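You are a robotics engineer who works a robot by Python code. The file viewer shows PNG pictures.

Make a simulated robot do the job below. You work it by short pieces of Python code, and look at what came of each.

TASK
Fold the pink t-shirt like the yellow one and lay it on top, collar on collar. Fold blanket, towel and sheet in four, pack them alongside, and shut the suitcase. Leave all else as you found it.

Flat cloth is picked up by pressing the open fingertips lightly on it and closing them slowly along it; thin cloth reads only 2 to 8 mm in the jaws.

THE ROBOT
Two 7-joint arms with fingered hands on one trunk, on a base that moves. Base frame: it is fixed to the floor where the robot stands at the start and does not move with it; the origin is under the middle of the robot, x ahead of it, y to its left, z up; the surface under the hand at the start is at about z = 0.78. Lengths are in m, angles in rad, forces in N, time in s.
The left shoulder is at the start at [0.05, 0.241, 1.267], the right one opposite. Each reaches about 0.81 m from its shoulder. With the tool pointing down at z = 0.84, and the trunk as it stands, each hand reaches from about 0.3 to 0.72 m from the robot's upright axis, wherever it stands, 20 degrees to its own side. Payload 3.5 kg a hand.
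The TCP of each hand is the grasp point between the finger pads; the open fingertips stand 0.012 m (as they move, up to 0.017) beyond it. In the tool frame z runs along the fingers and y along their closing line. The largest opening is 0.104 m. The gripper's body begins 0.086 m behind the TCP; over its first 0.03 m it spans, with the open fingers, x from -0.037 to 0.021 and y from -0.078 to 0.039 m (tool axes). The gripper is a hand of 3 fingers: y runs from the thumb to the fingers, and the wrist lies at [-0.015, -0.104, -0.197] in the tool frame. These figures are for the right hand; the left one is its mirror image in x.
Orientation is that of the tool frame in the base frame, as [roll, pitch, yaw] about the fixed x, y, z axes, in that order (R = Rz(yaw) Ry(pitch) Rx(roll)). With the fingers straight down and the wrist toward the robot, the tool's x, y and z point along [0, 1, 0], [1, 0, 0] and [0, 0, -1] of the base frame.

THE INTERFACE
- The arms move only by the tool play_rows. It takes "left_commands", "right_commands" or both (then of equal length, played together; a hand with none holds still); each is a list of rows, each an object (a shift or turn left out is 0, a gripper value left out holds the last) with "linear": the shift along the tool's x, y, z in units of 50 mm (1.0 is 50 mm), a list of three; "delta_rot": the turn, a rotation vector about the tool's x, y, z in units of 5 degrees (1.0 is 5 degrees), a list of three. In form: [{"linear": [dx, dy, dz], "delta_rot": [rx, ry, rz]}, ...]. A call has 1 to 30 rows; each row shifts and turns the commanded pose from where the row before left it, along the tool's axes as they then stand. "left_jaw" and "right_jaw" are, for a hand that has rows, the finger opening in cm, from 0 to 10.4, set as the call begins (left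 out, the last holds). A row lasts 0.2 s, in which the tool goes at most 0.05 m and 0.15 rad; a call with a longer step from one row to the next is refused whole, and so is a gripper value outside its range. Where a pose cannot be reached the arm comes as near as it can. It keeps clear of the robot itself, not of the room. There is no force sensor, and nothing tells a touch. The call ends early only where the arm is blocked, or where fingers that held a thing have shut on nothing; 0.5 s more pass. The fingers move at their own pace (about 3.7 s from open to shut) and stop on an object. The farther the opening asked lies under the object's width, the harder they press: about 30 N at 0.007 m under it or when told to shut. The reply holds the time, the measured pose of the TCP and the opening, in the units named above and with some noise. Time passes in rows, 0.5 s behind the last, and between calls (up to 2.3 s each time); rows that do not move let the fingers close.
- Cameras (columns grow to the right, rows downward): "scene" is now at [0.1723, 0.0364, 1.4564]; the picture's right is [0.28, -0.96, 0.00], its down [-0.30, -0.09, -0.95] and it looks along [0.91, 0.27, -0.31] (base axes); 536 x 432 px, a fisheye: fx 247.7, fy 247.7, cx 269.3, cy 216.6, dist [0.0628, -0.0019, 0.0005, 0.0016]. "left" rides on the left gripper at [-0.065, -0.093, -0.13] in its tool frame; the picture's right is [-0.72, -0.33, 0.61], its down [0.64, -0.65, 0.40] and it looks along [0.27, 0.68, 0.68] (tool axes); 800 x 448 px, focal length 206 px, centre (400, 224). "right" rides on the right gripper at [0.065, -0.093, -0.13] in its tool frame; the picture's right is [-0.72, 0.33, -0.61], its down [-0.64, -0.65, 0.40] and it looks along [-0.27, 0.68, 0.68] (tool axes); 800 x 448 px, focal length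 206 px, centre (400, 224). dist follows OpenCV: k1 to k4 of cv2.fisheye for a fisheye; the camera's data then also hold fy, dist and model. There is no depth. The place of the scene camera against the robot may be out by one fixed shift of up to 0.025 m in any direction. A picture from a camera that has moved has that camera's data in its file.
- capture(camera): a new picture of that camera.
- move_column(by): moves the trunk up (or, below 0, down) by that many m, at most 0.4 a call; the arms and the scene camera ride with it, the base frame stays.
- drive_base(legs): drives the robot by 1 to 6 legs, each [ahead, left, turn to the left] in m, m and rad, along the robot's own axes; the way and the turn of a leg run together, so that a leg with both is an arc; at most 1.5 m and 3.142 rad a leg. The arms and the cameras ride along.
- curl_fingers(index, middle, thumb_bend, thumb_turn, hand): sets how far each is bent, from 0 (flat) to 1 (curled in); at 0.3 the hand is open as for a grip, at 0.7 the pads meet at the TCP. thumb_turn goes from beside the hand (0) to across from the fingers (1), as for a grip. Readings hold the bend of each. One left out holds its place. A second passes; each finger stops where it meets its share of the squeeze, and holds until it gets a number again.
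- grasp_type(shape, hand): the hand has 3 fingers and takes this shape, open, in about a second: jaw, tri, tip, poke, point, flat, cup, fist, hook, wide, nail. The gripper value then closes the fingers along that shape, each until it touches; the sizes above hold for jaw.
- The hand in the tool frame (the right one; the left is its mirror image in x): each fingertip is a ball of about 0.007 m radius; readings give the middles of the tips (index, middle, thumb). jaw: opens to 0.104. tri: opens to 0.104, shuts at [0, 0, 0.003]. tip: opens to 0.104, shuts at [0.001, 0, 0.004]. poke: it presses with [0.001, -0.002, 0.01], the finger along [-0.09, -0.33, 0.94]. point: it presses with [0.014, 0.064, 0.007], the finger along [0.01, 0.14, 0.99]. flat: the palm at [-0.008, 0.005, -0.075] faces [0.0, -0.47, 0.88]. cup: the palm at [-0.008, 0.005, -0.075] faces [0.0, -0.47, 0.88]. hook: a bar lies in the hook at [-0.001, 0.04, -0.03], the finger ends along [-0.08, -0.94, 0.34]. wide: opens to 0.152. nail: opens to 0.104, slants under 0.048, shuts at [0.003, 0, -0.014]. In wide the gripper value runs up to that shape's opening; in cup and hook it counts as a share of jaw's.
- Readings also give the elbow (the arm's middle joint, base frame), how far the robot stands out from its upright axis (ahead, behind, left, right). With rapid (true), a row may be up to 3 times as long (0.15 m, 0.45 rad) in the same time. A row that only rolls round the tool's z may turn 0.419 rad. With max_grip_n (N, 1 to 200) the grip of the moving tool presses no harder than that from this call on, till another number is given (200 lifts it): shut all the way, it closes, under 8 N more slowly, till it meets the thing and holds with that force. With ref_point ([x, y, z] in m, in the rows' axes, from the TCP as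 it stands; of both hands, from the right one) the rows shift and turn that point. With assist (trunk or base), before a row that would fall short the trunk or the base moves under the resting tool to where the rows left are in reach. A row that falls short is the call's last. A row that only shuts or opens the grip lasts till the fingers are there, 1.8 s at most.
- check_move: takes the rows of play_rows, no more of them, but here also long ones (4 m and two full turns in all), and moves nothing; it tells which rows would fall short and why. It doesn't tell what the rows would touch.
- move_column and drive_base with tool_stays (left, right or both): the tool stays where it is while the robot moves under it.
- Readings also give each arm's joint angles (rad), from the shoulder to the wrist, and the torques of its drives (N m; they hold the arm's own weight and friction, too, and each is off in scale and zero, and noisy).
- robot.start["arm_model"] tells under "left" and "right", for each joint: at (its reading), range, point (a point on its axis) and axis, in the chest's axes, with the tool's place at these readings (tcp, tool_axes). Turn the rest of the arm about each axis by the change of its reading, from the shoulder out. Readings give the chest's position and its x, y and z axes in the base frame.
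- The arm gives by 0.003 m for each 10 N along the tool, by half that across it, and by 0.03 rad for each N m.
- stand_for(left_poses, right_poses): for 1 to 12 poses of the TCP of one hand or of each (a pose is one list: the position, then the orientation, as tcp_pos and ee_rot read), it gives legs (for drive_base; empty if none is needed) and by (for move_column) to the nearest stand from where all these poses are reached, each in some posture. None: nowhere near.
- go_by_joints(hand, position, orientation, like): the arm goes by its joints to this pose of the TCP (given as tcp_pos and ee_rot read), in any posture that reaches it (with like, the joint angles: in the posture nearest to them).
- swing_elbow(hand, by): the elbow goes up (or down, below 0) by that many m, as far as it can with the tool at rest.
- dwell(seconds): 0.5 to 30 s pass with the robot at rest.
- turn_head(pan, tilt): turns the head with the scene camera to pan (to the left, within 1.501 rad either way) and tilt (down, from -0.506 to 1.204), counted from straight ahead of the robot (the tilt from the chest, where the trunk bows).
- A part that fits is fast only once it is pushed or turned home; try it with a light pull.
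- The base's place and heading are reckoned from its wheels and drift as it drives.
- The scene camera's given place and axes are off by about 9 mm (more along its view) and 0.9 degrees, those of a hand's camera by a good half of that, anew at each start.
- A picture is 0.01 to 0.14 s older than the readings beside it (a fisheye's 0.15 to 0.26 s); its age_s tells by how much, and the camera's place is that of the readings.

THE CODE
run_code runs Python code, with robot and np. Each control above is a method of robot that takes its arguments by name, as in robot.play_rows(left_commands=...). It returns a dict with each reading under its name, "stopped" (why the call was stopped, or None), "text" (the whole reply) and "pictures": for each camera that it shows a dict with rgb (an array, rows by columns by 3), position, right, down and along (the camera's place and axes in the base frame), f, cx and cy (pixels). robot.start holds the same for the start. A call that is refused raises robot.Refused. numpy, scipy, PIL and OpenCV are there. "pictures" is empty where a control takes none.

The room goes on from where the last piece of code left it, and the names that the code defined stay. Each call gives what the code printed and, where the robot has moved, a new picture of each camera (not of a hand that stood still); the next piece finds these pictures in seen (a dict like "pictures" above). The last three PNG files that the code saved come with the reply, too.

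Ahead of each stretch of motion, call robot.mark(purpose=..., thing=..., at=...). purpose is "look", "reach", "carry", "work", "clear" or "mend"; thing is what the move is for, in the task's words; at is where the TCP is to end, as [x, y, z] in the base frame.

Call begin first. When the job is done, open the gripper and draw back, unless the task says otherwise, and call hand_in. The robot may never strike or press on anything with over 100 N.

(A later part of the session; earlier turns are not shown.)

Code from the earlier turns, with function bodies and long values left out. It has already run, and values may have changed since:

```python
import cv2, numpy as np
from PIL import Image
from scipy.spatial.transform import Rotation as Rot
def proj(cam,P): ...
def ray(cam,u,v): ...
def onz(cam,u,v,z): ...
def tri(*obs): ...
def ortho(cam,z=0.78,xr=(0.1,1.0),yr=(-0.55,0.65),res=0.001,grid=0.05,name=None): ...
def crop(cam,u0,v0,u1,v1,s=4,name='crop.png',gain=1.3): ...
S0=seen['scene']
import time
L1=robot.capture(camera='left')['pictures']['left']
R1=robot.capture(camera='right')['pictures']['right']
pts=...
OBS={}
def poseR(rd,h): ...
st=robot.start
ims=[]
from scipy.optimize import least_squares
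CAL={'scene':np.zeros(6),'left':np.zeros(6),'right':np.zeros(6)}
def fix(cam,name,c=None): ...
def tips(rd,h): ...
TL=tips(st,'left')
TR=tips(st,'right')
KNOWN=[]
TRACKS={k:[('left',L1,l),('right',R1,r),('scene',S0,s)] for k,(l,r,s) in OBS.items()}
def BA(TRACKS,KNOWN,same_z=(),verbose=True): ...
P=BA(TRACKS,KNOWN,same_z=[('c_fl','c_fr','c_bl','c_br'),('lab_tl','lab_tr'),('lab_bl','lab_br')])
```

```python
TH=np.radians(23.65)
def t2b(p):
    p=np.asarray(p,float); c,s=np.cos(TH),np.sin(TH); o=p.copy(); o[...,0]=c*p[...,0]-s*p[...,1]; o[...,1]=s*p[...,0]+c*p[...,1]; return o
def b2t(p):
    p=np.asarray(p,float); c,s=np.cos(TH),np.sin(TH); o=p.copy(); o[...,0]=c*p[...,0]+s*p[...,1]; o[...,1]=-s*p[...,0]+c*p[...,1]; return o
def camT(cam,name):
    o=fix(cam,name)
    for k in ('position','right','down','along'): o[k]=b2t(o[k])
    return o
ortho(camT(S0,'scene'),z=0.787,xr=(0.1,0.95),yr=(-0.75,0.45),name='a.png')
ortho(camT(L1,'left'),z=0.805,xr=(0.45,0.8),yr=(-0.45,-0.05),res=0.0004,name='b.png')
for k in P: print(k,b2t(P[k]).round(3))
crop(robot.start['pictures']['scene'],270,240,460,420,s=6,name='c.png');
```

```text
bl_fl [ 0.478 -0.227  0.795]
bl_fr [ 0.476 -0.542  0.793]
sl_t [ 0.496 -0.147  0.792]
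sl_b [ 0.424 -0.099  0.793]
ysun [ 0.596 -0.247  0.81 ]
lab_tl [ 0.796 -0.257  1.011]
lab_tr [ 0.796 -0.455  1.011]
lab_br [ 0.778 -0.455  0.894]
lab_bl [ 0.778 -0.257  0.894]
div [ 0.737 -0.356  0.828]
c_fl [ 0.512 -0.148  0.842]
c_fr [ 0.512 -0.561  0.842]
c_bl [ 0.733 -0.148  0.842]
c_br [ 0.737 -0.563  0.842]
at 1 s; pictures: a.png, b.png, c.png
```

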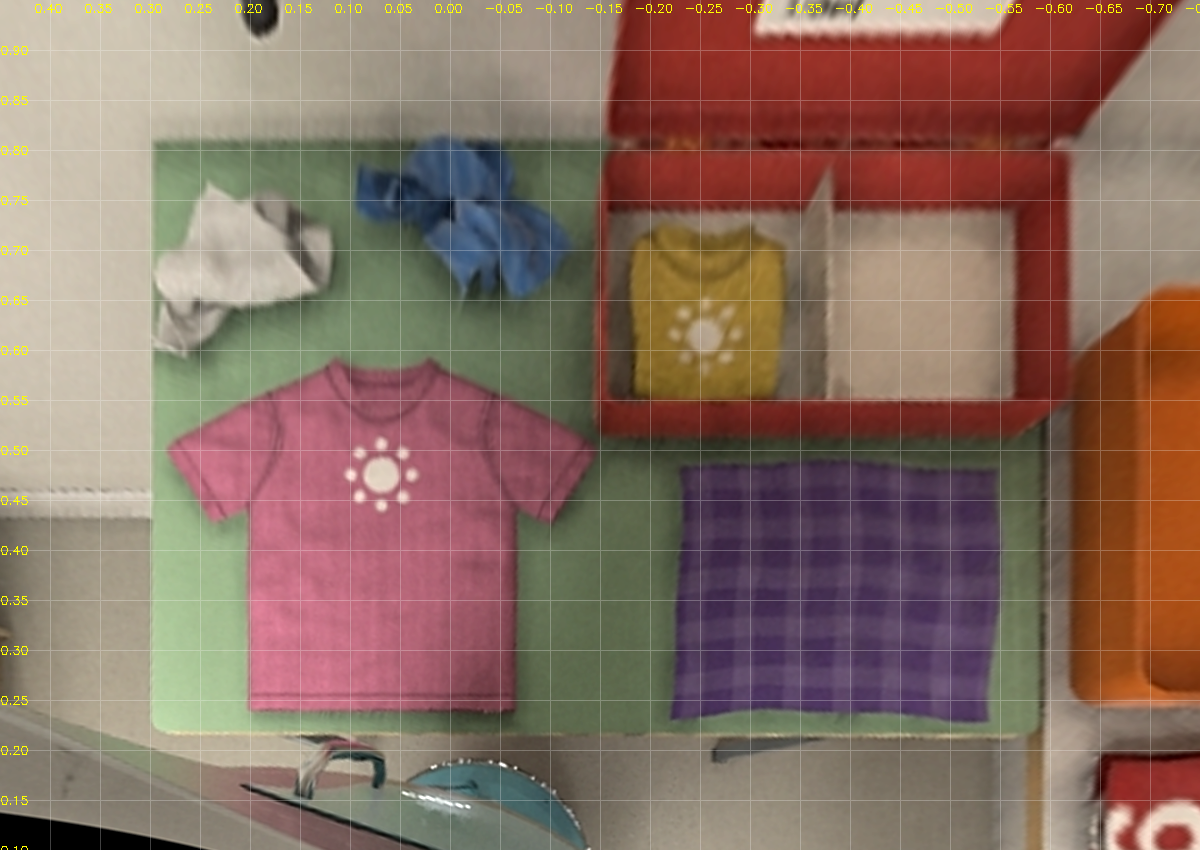

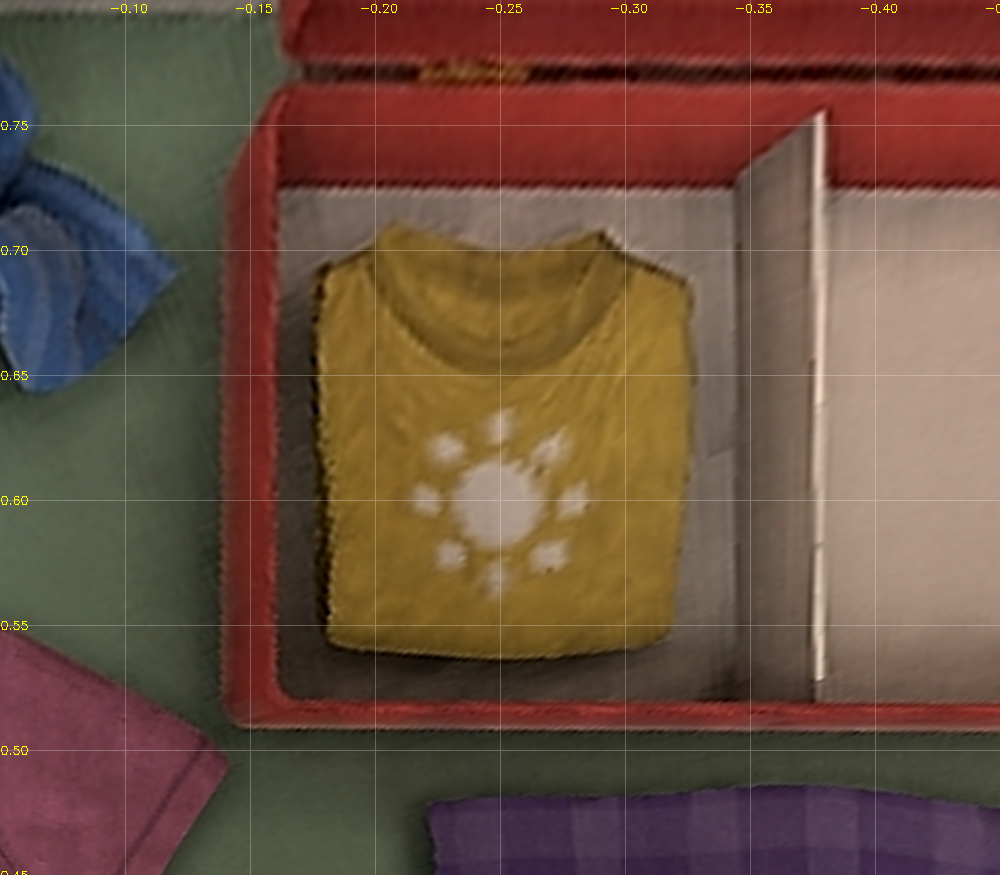

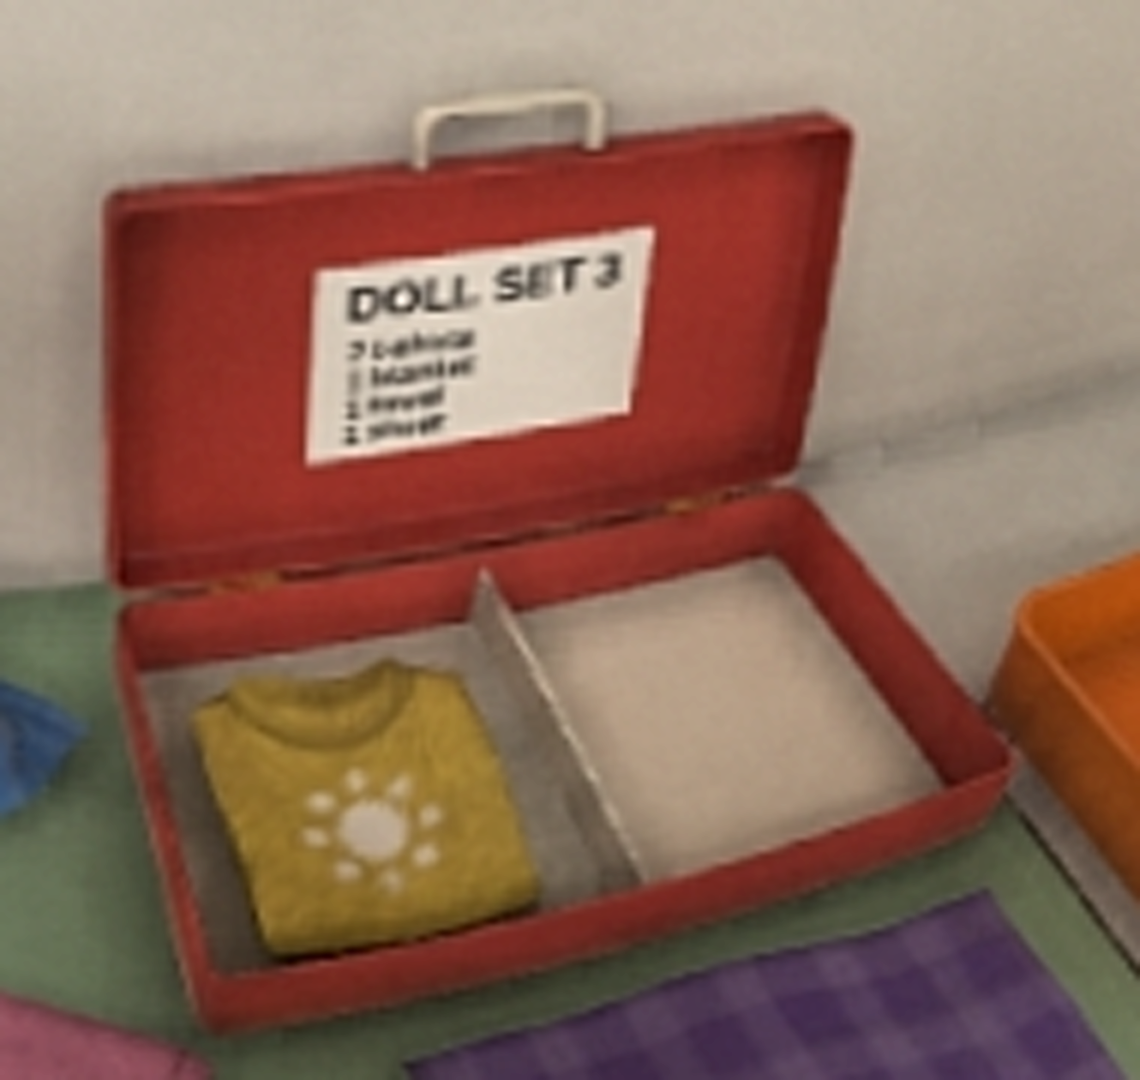

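```python
AM=robot.start['arm_model']
def rodr(a,t):
    K=np.array([[0,-a[2],a[1]],[a[2],0,-a[0]],[-a[1],a[0],0]]); return np.eye(3)+np.sin(t)*K+(1-np.cos(t))*K@K
ARM={h:dict(at=np.array(m['at']),rng=np.array(m['range']),pt=np.array(m['point']),ax=np.array(m['axis'])/np.linalg.norm(m['axis'],axis=1)[:,None],tcp=np.array(m['tcp']),Rt=Rot.from_matrix(np.array(m['tool_axes']).T).as_matrix()) for h,m in AM.items()}
def fk(h,q):
    m=ARM[h]; R=np.eye(3); t=np.zeros(3); pts=[];axs=[]
    for i in range(7):
        pts.append(R@m['pt'][i]+t); axs.append(R@m['ax'][i])
        Ri=rodr(m['ax'][i],q[i]-m['at'][i]); t=t+R@(m['pt'][i]-Ri@m['pt'][i]); R=R@Ri
    return R@m['tcp']+t,R@m['Rt'],np.array(pts),np.array(axs)
def ik(h,p,R,q0,it=60,cen=0.02):
    m=ARM[h]; q=np.array(q0,float); lo,hi=m['rng'].T; mid=(lo+hi)/2
    for k in range(it):
        pp,RR,pts,axs=fk(h,q); e=np.r_[p-pp,0.25*Rot.from_matrix(R@RR.T).as_rotvec()]
        J=np.vstack([np.cross(axs,pp-pts).T,0.25*axs.T])
        Ji=J.T@np.linalg.inv(J@J.T+1e-4*np.eye(6)); dq=Ji@e
        g=np.clip(0.35-(q-lo),0,None)-np.clip(0.35-(hi-q),0,None)
        dq+=(np.eye(7)-Ji@J)@g*0.5
        n=np.abs(dq).max()
        if n>0.3: dq*=0.3/n
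        q=np.clip(q+dq,lo+0.02,hi-0.02)
        if n<1e-3: break
    pp,RR,pts,axs=fk(h,q); e=np.r_[p-pp,0.25*Rot.from_matrix(R@RR.T).as_rotvec()]
    return q,np.linalg.norm(e),min((q-lo).min(),(hi-q).min()),pts
RD=np.array([[0,1,0],[1,0,0],[0,0,-1.]]).T
def Rz(a): return Rot.from_euler('z',a,degrees=True).as_matrix()
def ori(yaw=0,tilt=0,roll=0):
    # tilt>0: fingers point forward (along the hand's heading); roll about the heading
    return Rz(yaw)@Rot.from_euler('y',-tilt,degrees=True).as_matrix()@Rot.from_euler('x',roll,degrees=True).as_matrix()@RD
CH=np.array(st['chest position']);CA=np.array(st['chest axes']).T
def ikb(h,p,R,q0=None,dz=0):
    q0=ARM[h]['at'] if q0 is None else q0
    return ik(h,CA.T@(np.array(p)-CH-[0,0,dz]),CA.T@R,q0)
for dz in (0,-0.08):
  for yaw in (0,45,90):
    print('dz',dz,'yaw',yaw,'right hand; rows x, cols y -0.3..0.2')
    for x in (0.3,0.35,0.4,0.5,0.6,0.65,0.7,0.75):
        s=''
        for y in (-0.3,-0.2,-0.1,0,0.1,0.2):
            q,e,mg,_=ikb('right',[x,y,0.79],ori(yaw),dz=dz); s+=' %5.2f'%mg if e<0.002 else '   -- '
        print(x,s)
```

```text
dz 0 yaw 0 right hand; rows x, cols y -0.3..0.2
0.3    --    --    --   0.16  0.15   -- 
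0.35    --    --    --   0.18  0.18   -- 
0.4    --    --   0.02  0.21  0.20   -- 
0.5   0.13  0.04  0.19  0.34  0.15   -- 
0.6   0.38  0.31  0.34  0.27   --    -- 
0.65   0.25  0.36  0.24   --    --    -- 
0.7    --    --    --    --    --    -- 
0.75    --    --    --    --    --    -- 
dz 0 yaw 45 right hand; rows x, cols y -0.3..0.2
0.3   0.25  0.12   --    --    --   0.11
0.35   0.33  0.23  0.09   --   0.05  0.13
0.4   0.34  0.34  0.22  0.10  0.16  0.13
0.5    --   0.31  0.35  0.35  0.34   -- 
0.6    --    --    --    --    --    -- 
0.65    --    --    --    --    --    -- 
0.7    --    --    --    --    --    -- 
0.75    --    --    --    --    --    -- 
dz 0 yaw 90 right hand; rows x, cols y -0.3..0.2
0.3    --    --   0.14  0.31  0.35  0.08
0.35    --    --    --   0.12  0.09   -- 
0.4    --    --    --    --    --    -- 
0.5    --    --    --    --    --    -- 
0.6    --    --    --    --    --    -- 
0.65    --    --    --    --    --    -- 
0.7    --    --    --    --    --    -- 
0.75    --    --    --    --    --    -- 
dz -0.08 yaw 0 right hand; rows x, cols y -0.3..0.2
0.3    --    --   0.06  0.31  0.20   -- 
0.35    --    --   0.10  0.33  0.25   -- 
0.4   0.07   --   0.16  0.33  0.28   -- 
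0.5   0.27  0.18  0.26  0.34  0.26   -- 
0.6   0.41  0.33  0.34  0.34   --    -- 
0.65   0.34  0.34  0.34  0.19   --    -- 
0.7    --   0.23   --    --    --    -- 
0.75    --    --    --    --    --    -- 
dz -0.08 yaw 45 right hand; rows x, cols y -0.3..0.2
0.3   0.11  0.16  0.07   --   0.15  0.17
0.35   0.13  0.31  0.20  0.11  0.20  0.20
0.4   0.03  0.34  0.33  0.23  0.27  0.21
0.5    --   0.27  0.34  0.34  0.34  0.07
0.6    --    --    --    --    --    -- 
0.65    --    --    --    --    --    -- 
0.7    --    --    --    --    --    -- 
0.75    --    --    --    --    --    -- 
dz -0.08 yaw 90 right hand; rows x, cols y -0.3..0.2
0.3    --    --   0.07  0.33  0.35  0.17
0.35    --    --    --   0.13  0.19   -- 
0.4    --    --    --    --    --    -- 
0.5    --    --    --    --    --    -- 
0.6    --    --    --    --    --    -- 
0.65    --    --    --    --    --    -- 
0.7    --    --    --    --    --    -- 
0.75    --    --    --    --    --    --
at 1 s; pictures: none, as the robot has not moved
```

```python
rng=np.random.default_rng(0)
def ikm(h,p,R,dz=0,q0=None,n=3):
    best=None
    seeds=[ARM[h]['at'] if q0 is None else q0]
    a=ARM[h]['at']
    for d in ([-0.6,-0.4,0.3,-0.5,0,0,0],[0.3,0.5,-0.4,-0.5,0,0,0],[-0.8,0.3,0.6,-0.3,0,0,0])[:n]: seeds.append(a+np.array(d))
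    for s in seeds:
        r=ikb(h,p,R,s,dz)
        sc=r[2] if r[1]<0.002 else -r[1]
        if best is None or sc>best[0]: best=(sc,r)
        if sc>0.15: break
    return best[1]
t0=time.time()
for dz in (-0.1,-0.2):
  print('dz',dz,' yaw -20 / 20 / 45 / 70; cols y -0.3..0.2')
  for x in (0.25,0.3,0.35,0.4,0.5,0.55,0.6,0.65,0.7,0.75):
    s=''
    for yaw in (-20,20,45,70):
        for y in (-0.3,-0.2,-0.1,0,0.1,0.2):
            q,e,mg,_=ikm('right',[x,y,0.79],ori(yaw),dz=dz,n=1); s+=' %2d'%(mg*100) if e<0.002 else ' --'
        s+=' |'
    print('%.2f'%x,s)
print(time.time()-t0)
def pose6(p,R): return [float(a) for a in list(p)+list(Rot.from_matrix(R).as_euler('xyz'))]
print(robot.stand_for(right_poses=[pose6([0.75,-0.1,0.79],ori(0)),pose6([0.35,-0.1,0.79],ori(0))]))
```

```text
dz -0.1  yaw -20 / 20 / 45 / 70; cols y -0.3..0.2
0.25  -- --  9 17 -- -- | -- -- -- 17 21 -- | 12 -- -- -- 16 12 | -- 10  8 20 21 26 |
0.30  --  2 18 27  7 -- | 10 -- -- 17 27  4 | 24 10 10  3 18 17 | --  2 22 34 31 30 |
0.35  -- 12 30 34 14 -- | 21  7 -- 18 31  8 | -- 25 23 14 23 21 | -- -- 34 34 34 29 |
0.40   4 18 33 33 19 -- | 36 17  8 21 33  9 | -- 33 34 26 29 22 | -- -- 22 34 34 23 |
0.50  21 27 34 34 14 -- | 33 37 27 30 34 -- | -- 23 34 34 34  9 | -- -- -- -- -- -- |
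0.55  28 31 34 34  3 -- | 31 36 33 34 32 -- | -- -- 30 33 32 -- | -- -- -- -- -- -- |
0.60  33 34 34 32 -- -- | 13 34 39 34 15 -- | -- -- -- -- -- -- | -- -- -- -- -- -- |
0.65  34 34 34 -- -- -- | -- 20 33 32 -- -- | -- -- -- -- -- -- | -- -- -- -- -- -- |
0.70  34 34 -- -- -- -- | -- -- -- -- -- -- | -- -- -- -- -- -- | -- -- -- -- -- -- |
0.75  -- -- -- -- -- -- | -- -- -- -- -- -- | -- -- -- -- -- -- | -- -- -- -- -- -- |
dz -0.2  yaw -20 / 20 / 45 / 70; cols y -0.3..0.2
0.25  -- -- -- 16 -- -- | -- -- -- -- 21 -- | -- -- -- -- 25 13 | -- -- --  2 28 24 |
0.30  -- -- -- 28  4 -- | -- -- --  9 33  5 |  5 -- --  8 33 19 | -- --  3 16 38 28 |
0.35  -- -- 12 34 12 -- |  4 --  2 22 34 10 | --  7  8 23 33 22 | -- -- 22 33 34 30 |
0.40  10 12 27 34 17 -- | 21 13 19 33 34 12 | -- 22 26 40 36 23 | -- -- -- 30 33 28 |
0.50  33 33 34 34 19 -- | 30 48 40 34 34  6 | --  2 30 34 35 16 | -- -- -- -- -- -- |
0.55  33 34 34 34 12 -- | 24 36 44 35 34 -- | -- -- 17 31 32  2 | -- -- -- -- -- -- |
0.60  34 34 34 34 -- -- | 11 33 40 40 26 -- | -- -- --  6  4 -- | -- -- -- -- -- -- |
0.65  34 34 34 23 -- -- | -- 22 33 34 -- -- | -- -- -- -- -- -- | -- -- -- -- -- -- |
0.70  35 34 34 -- -- -- | -- --  5 -- -- -- | -- -- -- -- -- -- | -- -- -- -- -- -- |
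0.75  -- -- -- -- -- -- | -- -- -- -- -- -- | -- -- -- -- -- -- | -- -- -- -- -- -- |
9.968420505523682
{'stopped': None, 'text': 'legs: [[0.075, 0.0, 0.0], [0.0, 0.0, 1.047]]\nby: 0.0', 'legs': [[0.075, 0.0, 0.0], [0.0, 0.0, 1.047]], 'by': 0.0, 'pictures': {}}
at 1 s; pictures: scene
```

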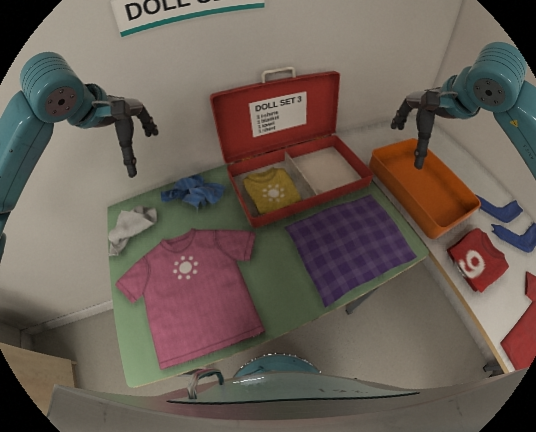

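```python
LAST=dict(st)
def upd(r):
    for k,v in r.items():
        if k not in ('pictures','text'): LAST[k]=v
    if r.get('stopped'): print('STOPPED:',r['stopped'])
    return r
def drive_to(u,v,hd=0.0,**kw):
    x,y,h=LAST['robot x, y, heading']; g=t2b([u,v]); th=TH+np.radians(hd)-h
    d=Rz(-np.degrees(h+th/2))[:2,:2]@(g-[x,y]); d=d*((th/2)/np.sin(th/2) if abs(th)>1e-6 else 1)
    r=upd(robot.drive_base(legs=[[float(d[0]),float(d[1]),float(th)]],**kw))
    x,y,h=LAST['robot x, y, heading']; print('base',b2t([x,y]).round(4),np.degrees(h-TH).round(2)); return r
robot.mark(purpose="reach", thing="pink t-shirt", at=[float(a) for a in t2b([0.55,0.066,0.8])])
r=drive_to(-0.09,0.055)
r=upd(robot.move_column(by=-0.1)); print(r['text'])
```

```text
base [-0.0919  0.056 ] -0.9
time_s: 5.2
left_tcp_pos: [0.253, 0.4518, 1.0147]
left_ee_rot: [3.136, 0.0, 1.97]
left_grip_width: 0.1037
left_shape: jaw
left_bend: [0.3, 0.3, 0.3, 0.97]
left_fingertips: [[-0.0059, 0.0576, 0.0032], [0.0114, 0.059, 0.0037], [0.0008, -0.0587, 0.0016]]
left_joint angles: [1.038, 0.846, -0.52, 2.155, 0.869, -1.789, 0.784]
left_joint torques: [9.75, 3.53, 4.03, -0.37, -0.57, 0.63, 0.08]
left_elbow: [-0.05, 0.534, 1.05]
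right_tcp_pos: [0.4593, -0.0121, 1.0167]
right_ee_rot: [-3.138, 0.0, 1.97]
right_grip_width: 0.1037
right_shape: jaw
right_bend: [0.3, 0.3, 0.3, 0.97]
right_fingertips: [[0.0062, 0.0583, 0.0037], [-0.0109, 0.0591, 0.0039], [0.0002, -0.0591, 0.0015]]
right_joint angles: [1.37, 0.967, -0.955, 2.117, -2.143, 1.602, -2.173]
right_joint torques: [9.18, 0.85, 4.52, 0.8, -0.57, -0.34, 0.2]
right_elbow: [0.319, -0.322, 1.113]
trunk travel left (down, up): [-0.263, 0.491]
robot x, y, heading: [-0.1069, 0.0144, 0.399]
stands out: [0.59, 0.24, 0.53, 0.55]
chest position: [-0.0544, 0.0361, 1.1683]
chest axes: [[0.9091, 0.3851, -0.1591], [-0.39, 0.9208, 0.0], [0.1465, 0.0621, 0.9873]]
head pan, tilt: [-0.002, 0.948]
at 5 s; pictures: scene, right, left
```

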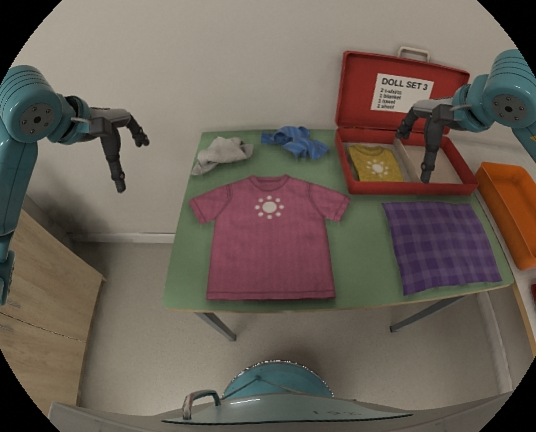

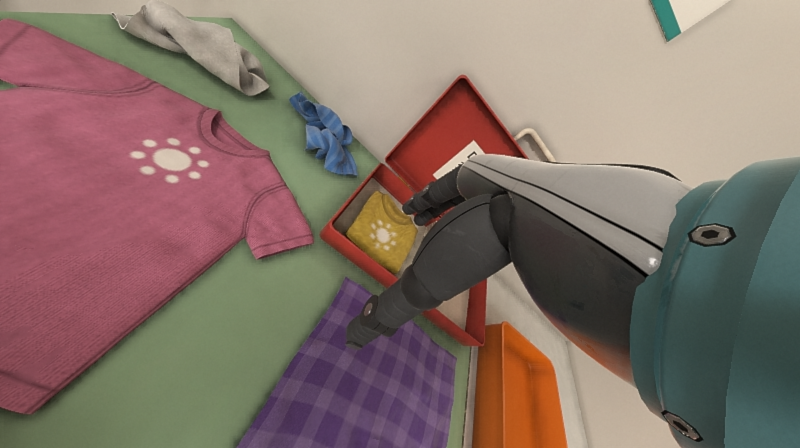

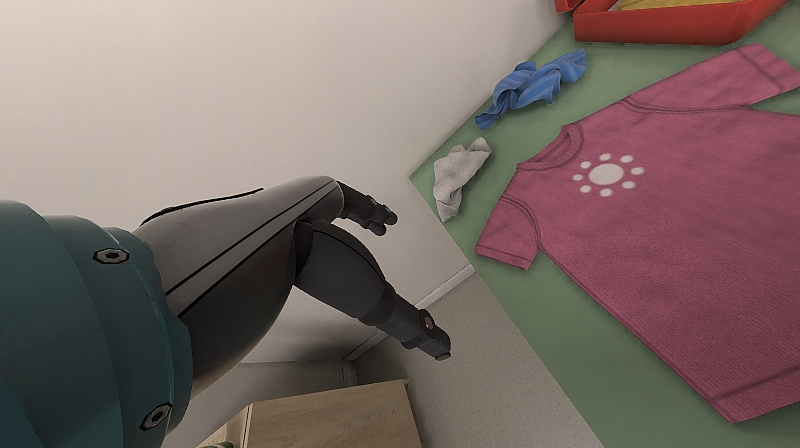

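```python
S2,L2,R2=seen['scene'],seen['left'],seen['right']
kw=dict(z=0.787,xr=(0.18,0.85),yr=(-0.3,0.35),res=0.0007)
ortho(camT(S2,'scene'),name='a.png',**kw);ortho(camT(L2,'left'),name='b.png',**kw);ortho(camT(R2,'right'),name='c.png',**kw);
```

```text
at 5 s; pictures: a.png, b.png, c.png
```

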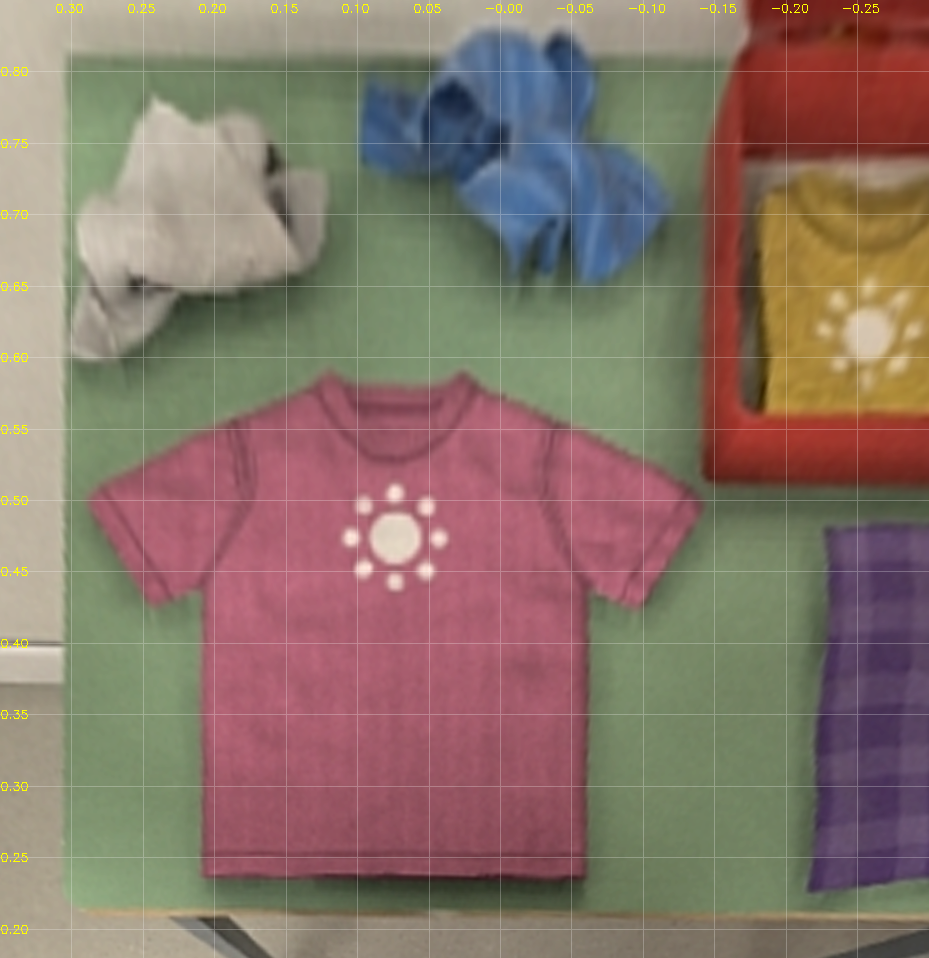

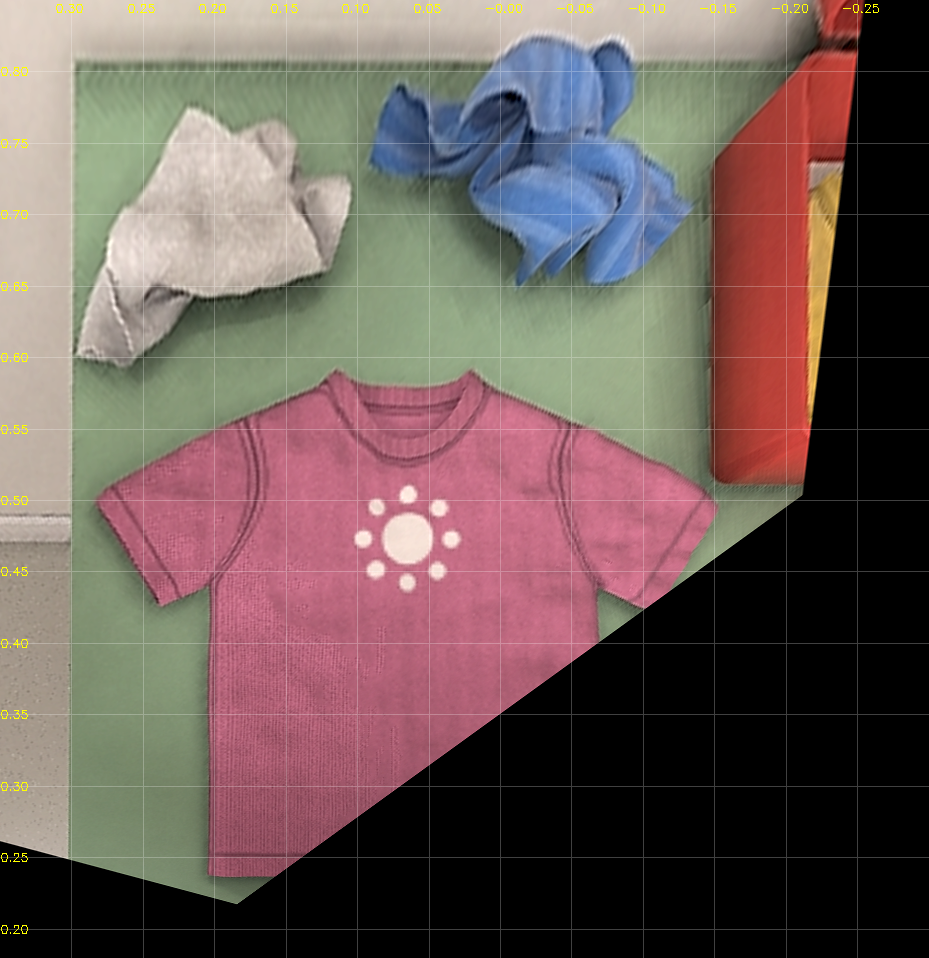

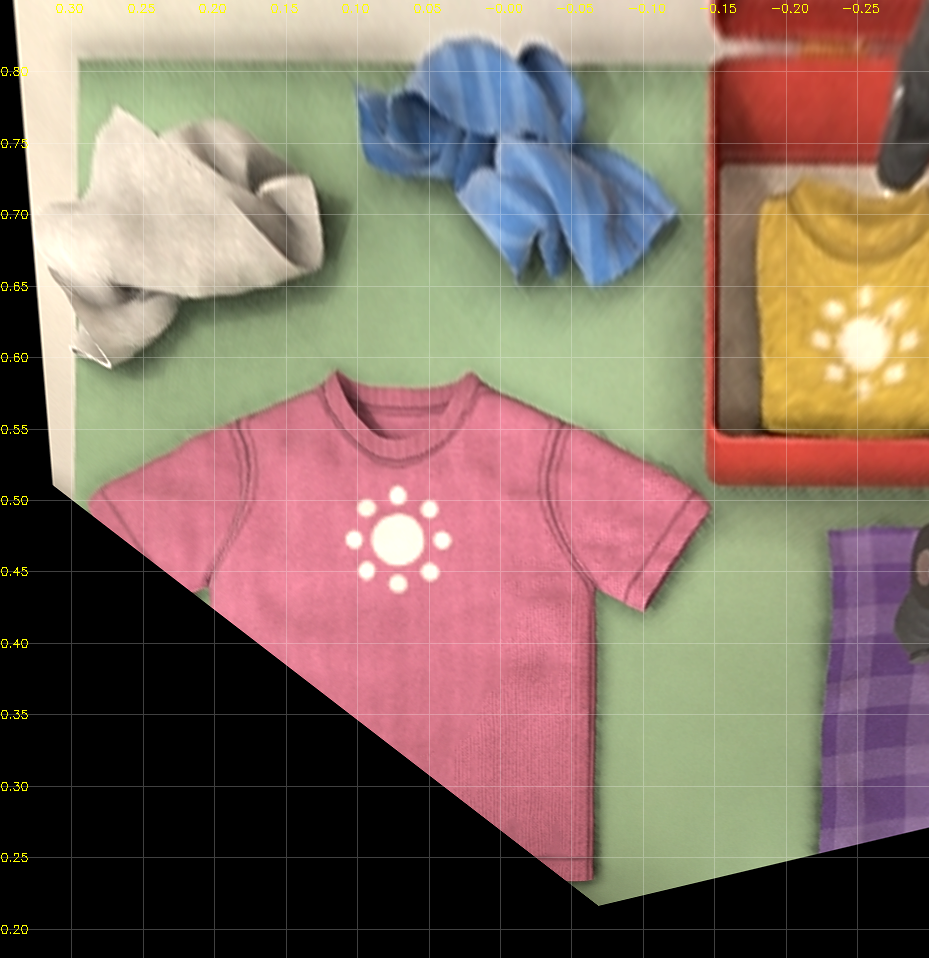

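```python
def o2px(cam,name,px,z,xr,yr,res):
    return tuple(proj(camT(cam,name),[xr[1]-px[1]*res,yr[1]-px[0]*res,z]))
pk={'sun':((395,538),(407.5,538.5),(398,539.5)),'sunt':((395,493),(408,494),(398,495)),'nl':((329,371),(337,369),(337,371)),'nr':((464,372),(472,369),(472,373)),
'srt':((704,507),(718,508),(711,509)),'slt':((88,499),(95,499),None),'srb':((639,607),None,(644,610)),'slb':((156,605),(161,606),None),'hl':((204,878),(208,876),None),'hr':((585,877),None,(593,880)),
'tfl':((66,55),(75,61),(78,59)),'ys':((869,334),None,(864,344)),'bfl':((825,526),None,(828,530))}
for k,v in pk.items():
    TRACKS['2'+k]=[(n,c,o2px(c,n,p,**kw)) for (n,c),p in zip((('scene',S2),('left',L2),('right',R2)),v) if p is not None]
P=BA(TRACKS,KNOWN,same_z=[('c_fl','c_fr','c_bl','c_br'),('lab_tl','lab_tr'),('lab_bl','lab_br'),('2srt','sl_t'),('2ys','ysun'),('2bfl','bl_fl'),('2hl','2hr')])
for k in P: print(k,b2t(P[k]).round(4))
```

```text
scene [-0.0113 -0.0069  0.0011 -0.0106 -0.0189  0.0071] [0.0041 0.0029 0.0019 0.0055 0.0061 0.0029]
left [ 0.0003 -0.0011  0.0001  0.0017 -0.0054  0.006 ] [0.0015 0.0012 0.0033 0.0046 0.0058 0.0029]
right [ 0.0016  0.0089  0.0046 -0.0004 -0.001  -0.004 ] [0.0015 0.0013 0.0036 0.0053 0.0052 0.003 ]
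rms 0.7026833589346145
bl_fl [ 0.5321 -0.0158  0.7901] [0.0036 0.0012 0.0055]
bl_fr [ 0.6574 -0.3068  0.7875] [0.0055 0.004  0.007 ]
sl_t [0.5155 0.0649 0.7881] [0.0036 0.0014 0.0052]
sl_b [0.4299 0.08   0.7881] [0.003  0.0015 0.0055]
ysun [0.6484 0.0142 0.8057] [0.0045 0.0013 0.0056]
lab_tl [0.8358 0.085  1.0084] [0.0057 0.0016 0.0039]
lab_tr [ 0.9163 -0.0971  1.0084] [0.0067 0.0019 0.004 ]
lab_br [ 0.8995 -0.1042  0.8899] [0.007  0.0021 0.0051]
lab_bl [0.8199 0.0783 0.8901] [0.006  0.0017 0.005 ]
div [ 0.8228 -0.0294  0.8237] [0.0065 0.0018 0.006 ]
c_fl [0.5304 0.0705 0.8379] [0.0035 0.0014 0.0055]
c_fr [ 0.6978 -0.3088  0.8378] [0.0054 0.0036 0.0057]
c_bl [0.7346 0.1609 0.8382] [0.0054 0.0022 0.0056]
c_br [ 0.9056 -0.2202  0.838 ] [0.0075 0.0031 0.0056]
2sun [0.4053 0.2526 0.7892] [0.0033 0.0018 0.0046]
2sunt [0.4334 0.2648 0.7896] [0.0035 0.0019 0.0046]
2nl [0.4979 0.3445 0.7832] [0.0041 0.0026 0.0049]
2nr [0.5354 0.2575 0.7831] [0.0044 0.002  0.005 ]
2srt [0.5123 0.0637 0.7878] [0.0044 0.0014 0.005 ]
2slt [0.3429 0.4618 0.7894] [0.0044 0.0042 0.0086]
2srb [0.4305 0.0785 0.7847] [0.0037 0.0016 0.0064]
2slb [0.2948 0.3901 0.7863] [0.003  0.0027 0.0063]
2hl [0.1348 0.2831 0.782 ] [0.0019 0.0022 0.0052]
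2hr [0.2421 0.0351 0.7822] [0.0027 0.0014 0.0052]
2tfl [0.6277 0.6046 0.7805] [0.0062 0.0062 0.006 ]
2ys [0.6449 0.0124 0.8056] [0.0066 0.002  0.0058]
2bfl [ 0.5308 -0.0165  0.79  ] [0.0049 0.0018 0.0056]
bl_fl [ 0.481  -0.228   0.7901]
bl_fr [ 0.4791 -0.5447  0.7875]
sl_t [ 0.4982 -0.1473  0.7881]
sl_b [ 0.4259 -0.0992  0.7881]
ysun [ 0.5996 -0.2471  0.8057]
lab_tl [ 0.7997 -0.2575  1.0084]
lab_tr [ 0.8004 -0.4565  1.0084]
lab_br [ 0.7821 -0.4563  0.8899]
lab_bl [ 0.7824 -0.2572  0.8901]
div [ 0.7419 -0.357   0.8237]
c_fl [ 0.5141 -0.1482  0.8379]
c_fr [ 0.5153 -0.5628  0.8378]
c_bl [ 0.7375 -0.1473  0.8382]
c_br [ 0.7412 -0.565   0.838 ]
2sun [0.4726 0.0688 0.7892]
2sunt [0.5033 0.0687 0.7896]
2nl [0.5942 0.1158 0.7832]
2nr [0.5937 0.0211 0.7831]
2srt [ 0.4948 -0.1472  0.7878]
2slt [0.4994 0.2855 0.7894]
2srb [ 0.4259 -0.1008  0.7847]
2slb [0.4266 0.2391 0.7863]
2hl [0.237  0.2053 0.782 ]
2hr [ 0.2359 -0.065   0.7822]
2tfl [0.8175 0.3021 0.7805]
2ys [ 0.5957 -0.2474  0.8056]
2bfl [ 0.4796 -0.228   0.79  ]
at 5 s; pictures: none, as the robot has not moved
```

```python
from scipy.interpolate import PchipInterpolator
from scipy.spatial.transform import Slerp
HANDS=('left','right'); RT=Rz(np.degrees(TH))
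def meas(h,rd=None):
    p,R=poseR(rd or LAST,h); return RT.T@p,RT.T@R
CMD={h:meas(h) for h in HANDS}
def sync(*hs):
    for h in hs or HANDS: CMD[h]=meas(h)
def tipsT(h): return b2t(tips(LAST,h))
def plan(wps,v=0.035,w=0.12,ease=True,start=None,n=None):
    # wps: {hand:[(p,R),...]} equal lengths; smooth path through them -> {hand:[(p,R) per row]}
    full={h:[(start or CMD)[h]]+[(np.array(p,float),R) for p,R in l] for h,l in wps.items()}
    m=len(next(iter(full.values()))); d=np.zeros(m)
    for l in full.values():
        for i in range(1,m):
            d[i]=max(d[i],np.linalg.norm(l[i][0]-l[i-1][0])/v,Rot.from_matrix(l[i-1][1].T@l[i][1]).magnitude()/w,1e-3)
    s=np.cumsum(d); N=n or int(np.ceil(s[-1]*1.03))+(2 if ease and s[-1]>2 else 0)
    sp=np.ones(N)
    if ease and N>=5: sp[[0,-1]]=0.35; sp[[1,-2]]=0.75
    t=np.minimum(np.cumsum(sp)/sp.sum()*s[-1],s[-1]); out={}
    for h,l in full.items():
        Pp=np.array([a for a,_ in l]); Pi=PchipInterpolator(s,Pp)(t); Ri=Slerp(s,Rot.from_matrix([b for _,b in l]))(t).as_matrix()
        out[h]=list(zip(Pi,Ri))
    return out
def torows(seq,start):
    p,R=start; rows=[]
    for q,Q in seq:
        rows.append({'linear':[float(a) for a in R.T@(q-p)/0.05],'delta_rot':[float(a) for a in Rot.from_matrix(R.T@Q).as_rotvec()/np.radians(5)]}); p,R=q,Q
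    return rows
def status(hs=HANDS):
    for h in hs:
        p,R=meas(h); print(' ',h,'p',p.round(4),'err mm',((p-CMD[h][0])*1000).round(1),'rot err deg',np.degrees(Rot.from_matrix(R@CMD[h][1].T).as_rotvec()).round(1),'w',LAST[h+'_grip_width'],'tips z',tipsT(h)[:,2].round(4),'bend',LAST[h+'_bend'])
def play(seqs,lj=None,rj=None,quiet=False,**kw):
    N=len(next(iter(seqs.values()))); nc=int(np.ceil(N/30)); b=np.linspace(0,N,nc+1).round().astype(int)
    for i in range(nc):
        a=dict(kw)
        for h,s in seqs.items():
            a[h+'_commands']=torows(s[b[i]:b[i+1]],CMD[h]); j=lj if h=='left' else rj
            if j is not None and i==0: a[h+'_jaw']=float(j)
        r=upd(robot.play_rows(**a))
        for h,s in seqs.items(): CMD[h]=s[b[i+1]-1]
        if r.get('stopped'):
            print(r['text']); status(list(seqs)); sync(*seqs); raise RuntimeError('stopped')
    if not quiet: print('t',LAST['time_s'],'rows',N); status(list(seqs))
    return r
def cat(*ss):
    return {h:sum([s[h] for s in ss],[]) for h in ss[0]}
def ends(s): return {h:l[-1] for h,l in s.items()}
def hold(n,hs=HANDS,start=None): return {h:[(start or CMD)[h]]*n for h in hs}
def check(wps):
    a={h+'_commands':torows([(np.array(p,float),R) for p,R in l],CMD[h]) for h,l in wps.items()}
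    print(robot.check_move(**a)['text'])
def mark(purpose,thing,at): robot.mark(purpose=purpose,thing=thing,at=[round(float(a),3) for a in t2b(at)])
def myik(wps,show=True):
    ch=b2t(LAST['chest position']); A=RT.T@np.array(LAST['chest axes']).T; out={}
    for h,l in wps.items():
        q=np.array(LAST[h+'_joint angles']); out[h]=[]
        for p,R in l:
            q,e,mg,pts=ik(h,A.T@(np.array(p)-ch),A.T@R,q); W=pts@A.T+ch; out[h].append((q,e,mg,W))
            if show: print(h,np.round(p,3),'e %.3f mg %.2f'%(e,mg),q.round(2),'elbow',W[3].round(2))
    return out
def sym(u,c,off,z,yaw=0,tilt=0,roll=0):
    return {'left':([u,c+off,z],ori(-yaw,tilt,-roll)),'right':([u,c-off,z],ori(yaw,tilt,roll))}
def W(*ps): return {h:[p[h] for p in ps] for h in ps[0]}
c0=0.069
wp=W(sym(0.545,c0,0.105,0.83,5),sym(0.545,c0,0.105,0.793,5),sym(0.55,c0,0.105,0.95,5),sym(0.57,0.06,0.105,1.15,5,20),sym(0.5,0.05,0.105,1.05,10,10),sym(0.4,0.05,0.105,0.93,10),sym(0.32,0.05,0.105,0.85,10),sym(0.27,0.05,0.105,0.80,10))
myik(wp); check(wp)
```

```text
left [0.545 0.174 0.83 ] e 0.000 mg 0.74 [ 1.04  0.33 -0.89  1.37  0.44 -1.25  0.68] elbow [0.22 0.37 0.99]
left [0.545 0.174 0.793] e 0.000 mg 0.72 [ 0.99  0.32 -0.91  1.3   0.41 -1.16  0.69] elbow [0.22 0.36 0.98]
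left [0.55  0.174 0.95 ] e 0.000 mg 0.50 [ 1.23  0.33 -0.82  1.46  0.56 -1.51  0.65] elbow [0.25 0.37 1.04]
left [0.57  0.165 1.15 ] e 0.000 mg 0.42 [ 1.5   0.31 -0.75  1.57  0.51 -1.58  0.66] elbow [0.28 0.37 1.12]
left [0.5   0.155 1.05 ] e 0.000 mg 0.34 [ 1.3   0.41 -0.79  1.84  0.61 -1.67  0.75] elbow [0.26 0.39 1.07]
left [0.4   0.155 0.93 ] e 0.000 mg 0.34 [ 1.14  0.58 -1.03  2.13  0.63 -1.67  1.03] elbow [0.22 0.44 1.03]
left [0.32  0.155 0.85 ] e 0.000 mg 0.18 [ 0.91  0.66 -1.2   2.33  0.36 -1.64  1.19] elbow [0.17 0.46 0.99]
left [0.27  0.155 0.8  ] e 0.000 mg 0.13 [ 0.76  0.69 -1.33  2.38  0.13 -1.6   1.27] elbow [0.14 0.46 0.96]
right [ 0.545 -0.036  0.83 ] e 0.000 mg 0.34 [ 1.27  0.33 -1.29  1.3  -2.52  1.14 -2.22] elbow [ 0.25 -0.26  1.04]
right [ 0.545 -0.036  0.793] e 0.000 mg 0.34 [ 1.27  0.31 -1.39  1.22 -2.52  1.02 -2.17] elbow [ 0.25 -0.26  1.04]
right [ 0.55  -0.036  0.95 ] e 0.000 mg 0.55 [ 1.51  0.36 -1.28  1.39 -2.31  1.32 -2.24] elbow [ 0.27 -0.27  1.11]
right [ 0.57  -0.045  1.15 ] e 0.000 mg 0.50 [ 1.77  0.42 -1.18  1.52 -2.36  1.38 -2.23] elbow [ 0.27 -0.29  1.19]
right [ 0.5   -0.055  1.05 ] e 0.000 mg 0.57 [ 1.6   0.58 -1.2   1.82 -2.29  1.42 -2.17] elbow [ 0.25 -0.33  1.14]
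right [ 0.4   -0.055  0.93 ] e 0.000 mg 0.40 [ 1.39  0.67 -1.32  2.12 -2.38  1.5  -1.96] elbow [ 0.22 -0.35  1.09]
right [ 0.32  -0.055  0.85 ] e 0.000 mg 0.19 [ 1.48  0.71 -1.79  2.33 -2.63  1.41 -1.56] elbow [ 0.22 -0.36  1.1 ]
right [ 0.27  -0.055  0.8  ] e 0.000 mg 0.05 [ 1.65  0.54 -2.25  2.38 -2.82  1.38 -1.13] elbow [ 0.25 -0.32  1.13]
every row is in reach
left fingertips at the last pose, as now bent (base frame): [[0.243, 0.258, 0.796], [0.24, 0.274, 0.795], [0.128, 0.236, 0.798]]
right fingertips at the last pose, as now bent (base frame): [[0.316, 0.095, 0.796], [0.326, 0.082, 0.795], [0.222, 0.026, 0.796]]
at 5 s; pictures: scene
```

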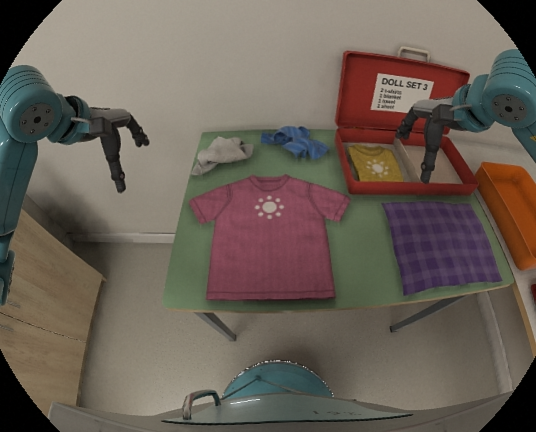

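```python
mark('reach','pink t-shirt shoulders',[0.545,c0,0.795])
s=plan(W(sym(0.53,c0,0.125,0.89,5),sym(0.545,c0,0.105,0.812,5)))
r=play(s,lj=4.5,rj=4.5); print(r['text'])
```

```text
t 7.9 rows 11
  left p [0.5446 0.1742 0.8092] err mm [-0.4  0.2 -2.8] rot err deg [-0.2  0.2  0.3] w 0.0446 tips z [0.8046 0.805  0.8063] bend [0.53, 0.53, 0.52, 1.0]
  right p [ 0.5462 -0.0357  0.8117] err mm [ 1.2  0.3 -0.3] rot err deg [-0.1 -0.2  0.1] w 0.045 tips z [0.8073 0.8084 0.8085] bend [0.53, 0.53, 0.52, 1.0]
time_s: 7.9
left_tcp_pos: [0.429, 0.378, 0.8092]
left_ee_rot: [-3.138, 0.004, 1.901]
left_grip_width: 0.0446
left_shape: jaw
left_bend: [0.53, 0.53, 0.52, 1.0]
left_fingertips: [[-0.0057, 0.0296, 0.0045], [0.0112, 0.03, 0.004], [0.0001, -0.0309, 0.003]]
left_joint angles: [1.0, 0.318, -0.88, 1.335, 0.412, -1.211, 0.675]
left_joint torques: [13.23, -0.54, 3.61, 2.77, -0.45, 0.59, 0.15]
left_elbow: [0.054, 0.423, 0.983]
right_tcp_pos: [0.5146, 0.1864, 0.8117]
right_ee_rot: [3.138, 0.002, 2.072]
right_grip_width: 0.045
right_shape: jaw
right_bend: [0.53, 0.53, 0.52, 1.0]
right_fingertips: [[0.0059, 0.0291, 0.0045], [-0.0113, 0.0295, 0.0034], [0.0002, -0.0313, 0.0031]]
right_joint angles: [1.234, 0.314, -1.281, 1.258, -2.555, 1.101, -2.227]
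right_joint torques: [12.7, -0.39, 4.42, 3.26, -0.48, -0.28, 0.22]
right_elbow: [0.327, -0.136, 1.031]
left joints allow a turn about the tool's z of: [1.222, -1.222]
right joints allow a turn about the tool's z of: [1.222, -0.524]
trunk travel left (down, up): [-0.263, 0.491]
robot x, y, heading: [-0.1068, 0.0144, 0.399]
stands out: [0.71, 0.24, 0.39, 0.38]
chest position: [-0.054, 0.0363, 1.1682]
chest axes: [[0.909, 0.385, -0.1596], [-0.39, 0.9208, 0.0], [0.1469, 0.0622, 0.9872]]
head pan, tilt: [-0.002, 0.948]
at 8 s; pictures: scene, right, left
```

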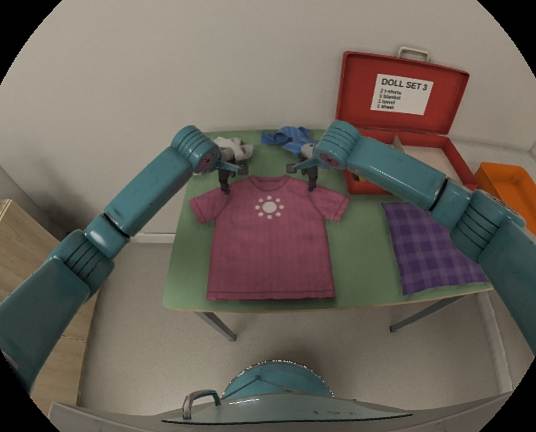

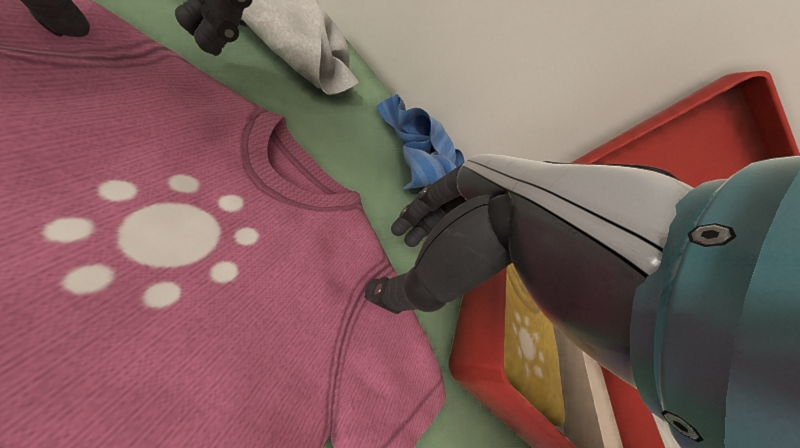

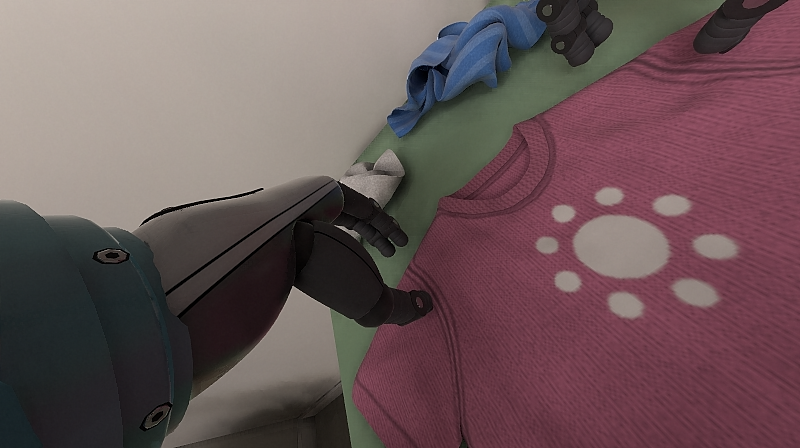

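```python
r=upd(robot.capture(camera='left')); L3=r['pictures']['left']; R3=upd(robot.capture(camera='right'))['pictures']['right']; status()
def dots(cam,name):
    k=dict(z=0.788,xr=(0.42,0.53),yr=(0.015,0.125),res=0.0003)
    im=ortho(camT(cam,name),grid=0,**k).astype(float); g=im[...,1]; th=(np.percentile(g,97)+np.percentile(g,30))/2
    n,lab,stt,cen=cv2.connectedComponentsWithStats((g>th).astype(np.uint8))
    cs=[cen[i] for i in range(1,n) if stt[i,4]>300]; big=cen[1+np.argmax(stt[1:,4])]; out={}
    for c in cs:
        d=c-big; key='c' if np.hypot(*d)<5 else int(round(np.degrees(np.arctan2(d[1],d[0]))/45))%8
        out[key]=o2px(cam,name,c,**k)
    return out
for k in ('2sun','2sunt'): TRACKS.pop(k,None)
for n,c in (('scene',S2),('left',L2),('right',R2),('left',L3),('right',R3)):
    d=dots(c,n); print(n,len(d))
    for k,uv in d.items(): TRACKS.setdefault('dot%s'%k,[]).append((n,c,uv))
for k,l,r_ in (('2nl',(441,197),(285,116)),('2nr',(515,125),(358,193))): pass
P=BA(TRACKS,KNOWN,same_z=[('c_fl','c_fr','c_bl','c_br'),('lab_tl','lab_tr'),('lab_bl','lab_br'),('2srt','sl_t'),('2ys','ysun'),('2bfl','bl_fl'),('2hl','2hr')],verbose=False)
print(CAL)
for k in P: print(k,b2t(P[k]).round(4))
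kw3=dict(z=0.786,xr=(0.42,0.68),yr=(-0.16,0.30),res=0.0004)
ortho(camT(L3,'left'),name='a.png',**kw3);ortho(camT(R3,'right'),name='b.png',**kw3);
print(tipsT('left'),tipsT('right'))
```

```text
left p [0.5446 0.1742 0.8092] err mm [-0.4  0.2 -2.8] rot err deg [-0.2  0.2  0.3] w 0.0446 tips z [0.8046 0.805  0.8063] bend [0.53, 0.53, 0.52, 1.0]
  right p [ 0.5462 -0.0357  0.8117] err mm [ 1.2  0.3 -0.3] rot err deg [-0.1 -0.2  0.1] w 0.045 tips z [0.8073 0.8084 0.8085] bend [0.53, 0.53, 0.52, 1.0]
scene 9
left 9
right 9
left 9
right 9
{'scene': array([-0.00860672, -0.00754493,  0.00096432, -0.01173652, -0.02115559,
        0.00605621]), 'left': array([ 0.0009407 , -0.0010002 , -0.0009072 ,  0.00085881, -0.00738092,
        0.0058151 ]), 'right': array([ 0.00083343,  0.00825353,  0.00377957, -0.00213226,  0.00195277,
       -0.00573728])}
bl_fl [ 0.4809 -0.2283  0.7894]
bl_fr [ 0.4795 -0.5464  0.7857]
sl_t [ 0.4981 -0.1478  0.7875]
sl_b [ 0.4256 -0.0995  0.7872]
ysun [ 0.5998 -0.2476  0.8046]
lab_tl [ 0.7998 -0.2576  1.0081]
lab_tr [ 0.8008 -0.4569  1.0081]
lab_br [ 0.7831 -0.4572  0.889 ]
lab_bl [ 0.7831 -0.2576  0.8892]
div [ 0.7428 -0.3578  0.8224]
c_fl [ 0.5139 -0.1485  0.8367]
c_fr [ 0.5157 -0.5641  0.8365]
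c_bl [ 0.7381 -0.1476  0.8368]
c_br [ 0.7424 -0.5665  0.8367]
2nl [0.5945 0.1156 0.7824]
2nr [0.5939 0.0208 0.7826]
2srt [ 0.4949 -0.1475  0.7873]
2slt [0.5002 0.2856 0.7873]
2srb [ 0.4249 -0.1012  0.7867]
2slb [0.4267 0.2388 0.7848]
2hl [0.2366 0.2049 0.7824]
2hr [ 0.2357 -0.0653  0.783 ]
2tfl [0.8196 0.3029 0.7783]
2ys [ 0.5967 -0.2484  0.8046]
2bfl [ 0.4798 -0.2288  0.7894]
dot6 [0.503  0.0687 0.7893]
dot5 [0.4943 0.0902 0.7893]
dot7 [0.494  0.0471 0.7888]
dotc [0.4726 0.0687 0.7891]
dot4 [0.4728 0.0991 0.7887]
dot0 [0.4726 0.0384 0.7885]
dot3 [0.4513 0.0904 0.7888]
dot1 [0.451  0.0473 0.7875]
dot2 [0.4423 0.0689 0.7888]
[[0.57361498 0.16602144 0.80461652]
 [0.57540935 0.18283258 0.80504748]
 [0.51380575 0.17679761 0.80631066]] [[ 0.57463629 -0.02724658  0.80729278]
 [ 0.57654966 -0.04434216  0.80842861]
 [ 0.5149709  -0.03825676  0.80848718]]
at 8 s; pictures: a.png, b.png
```

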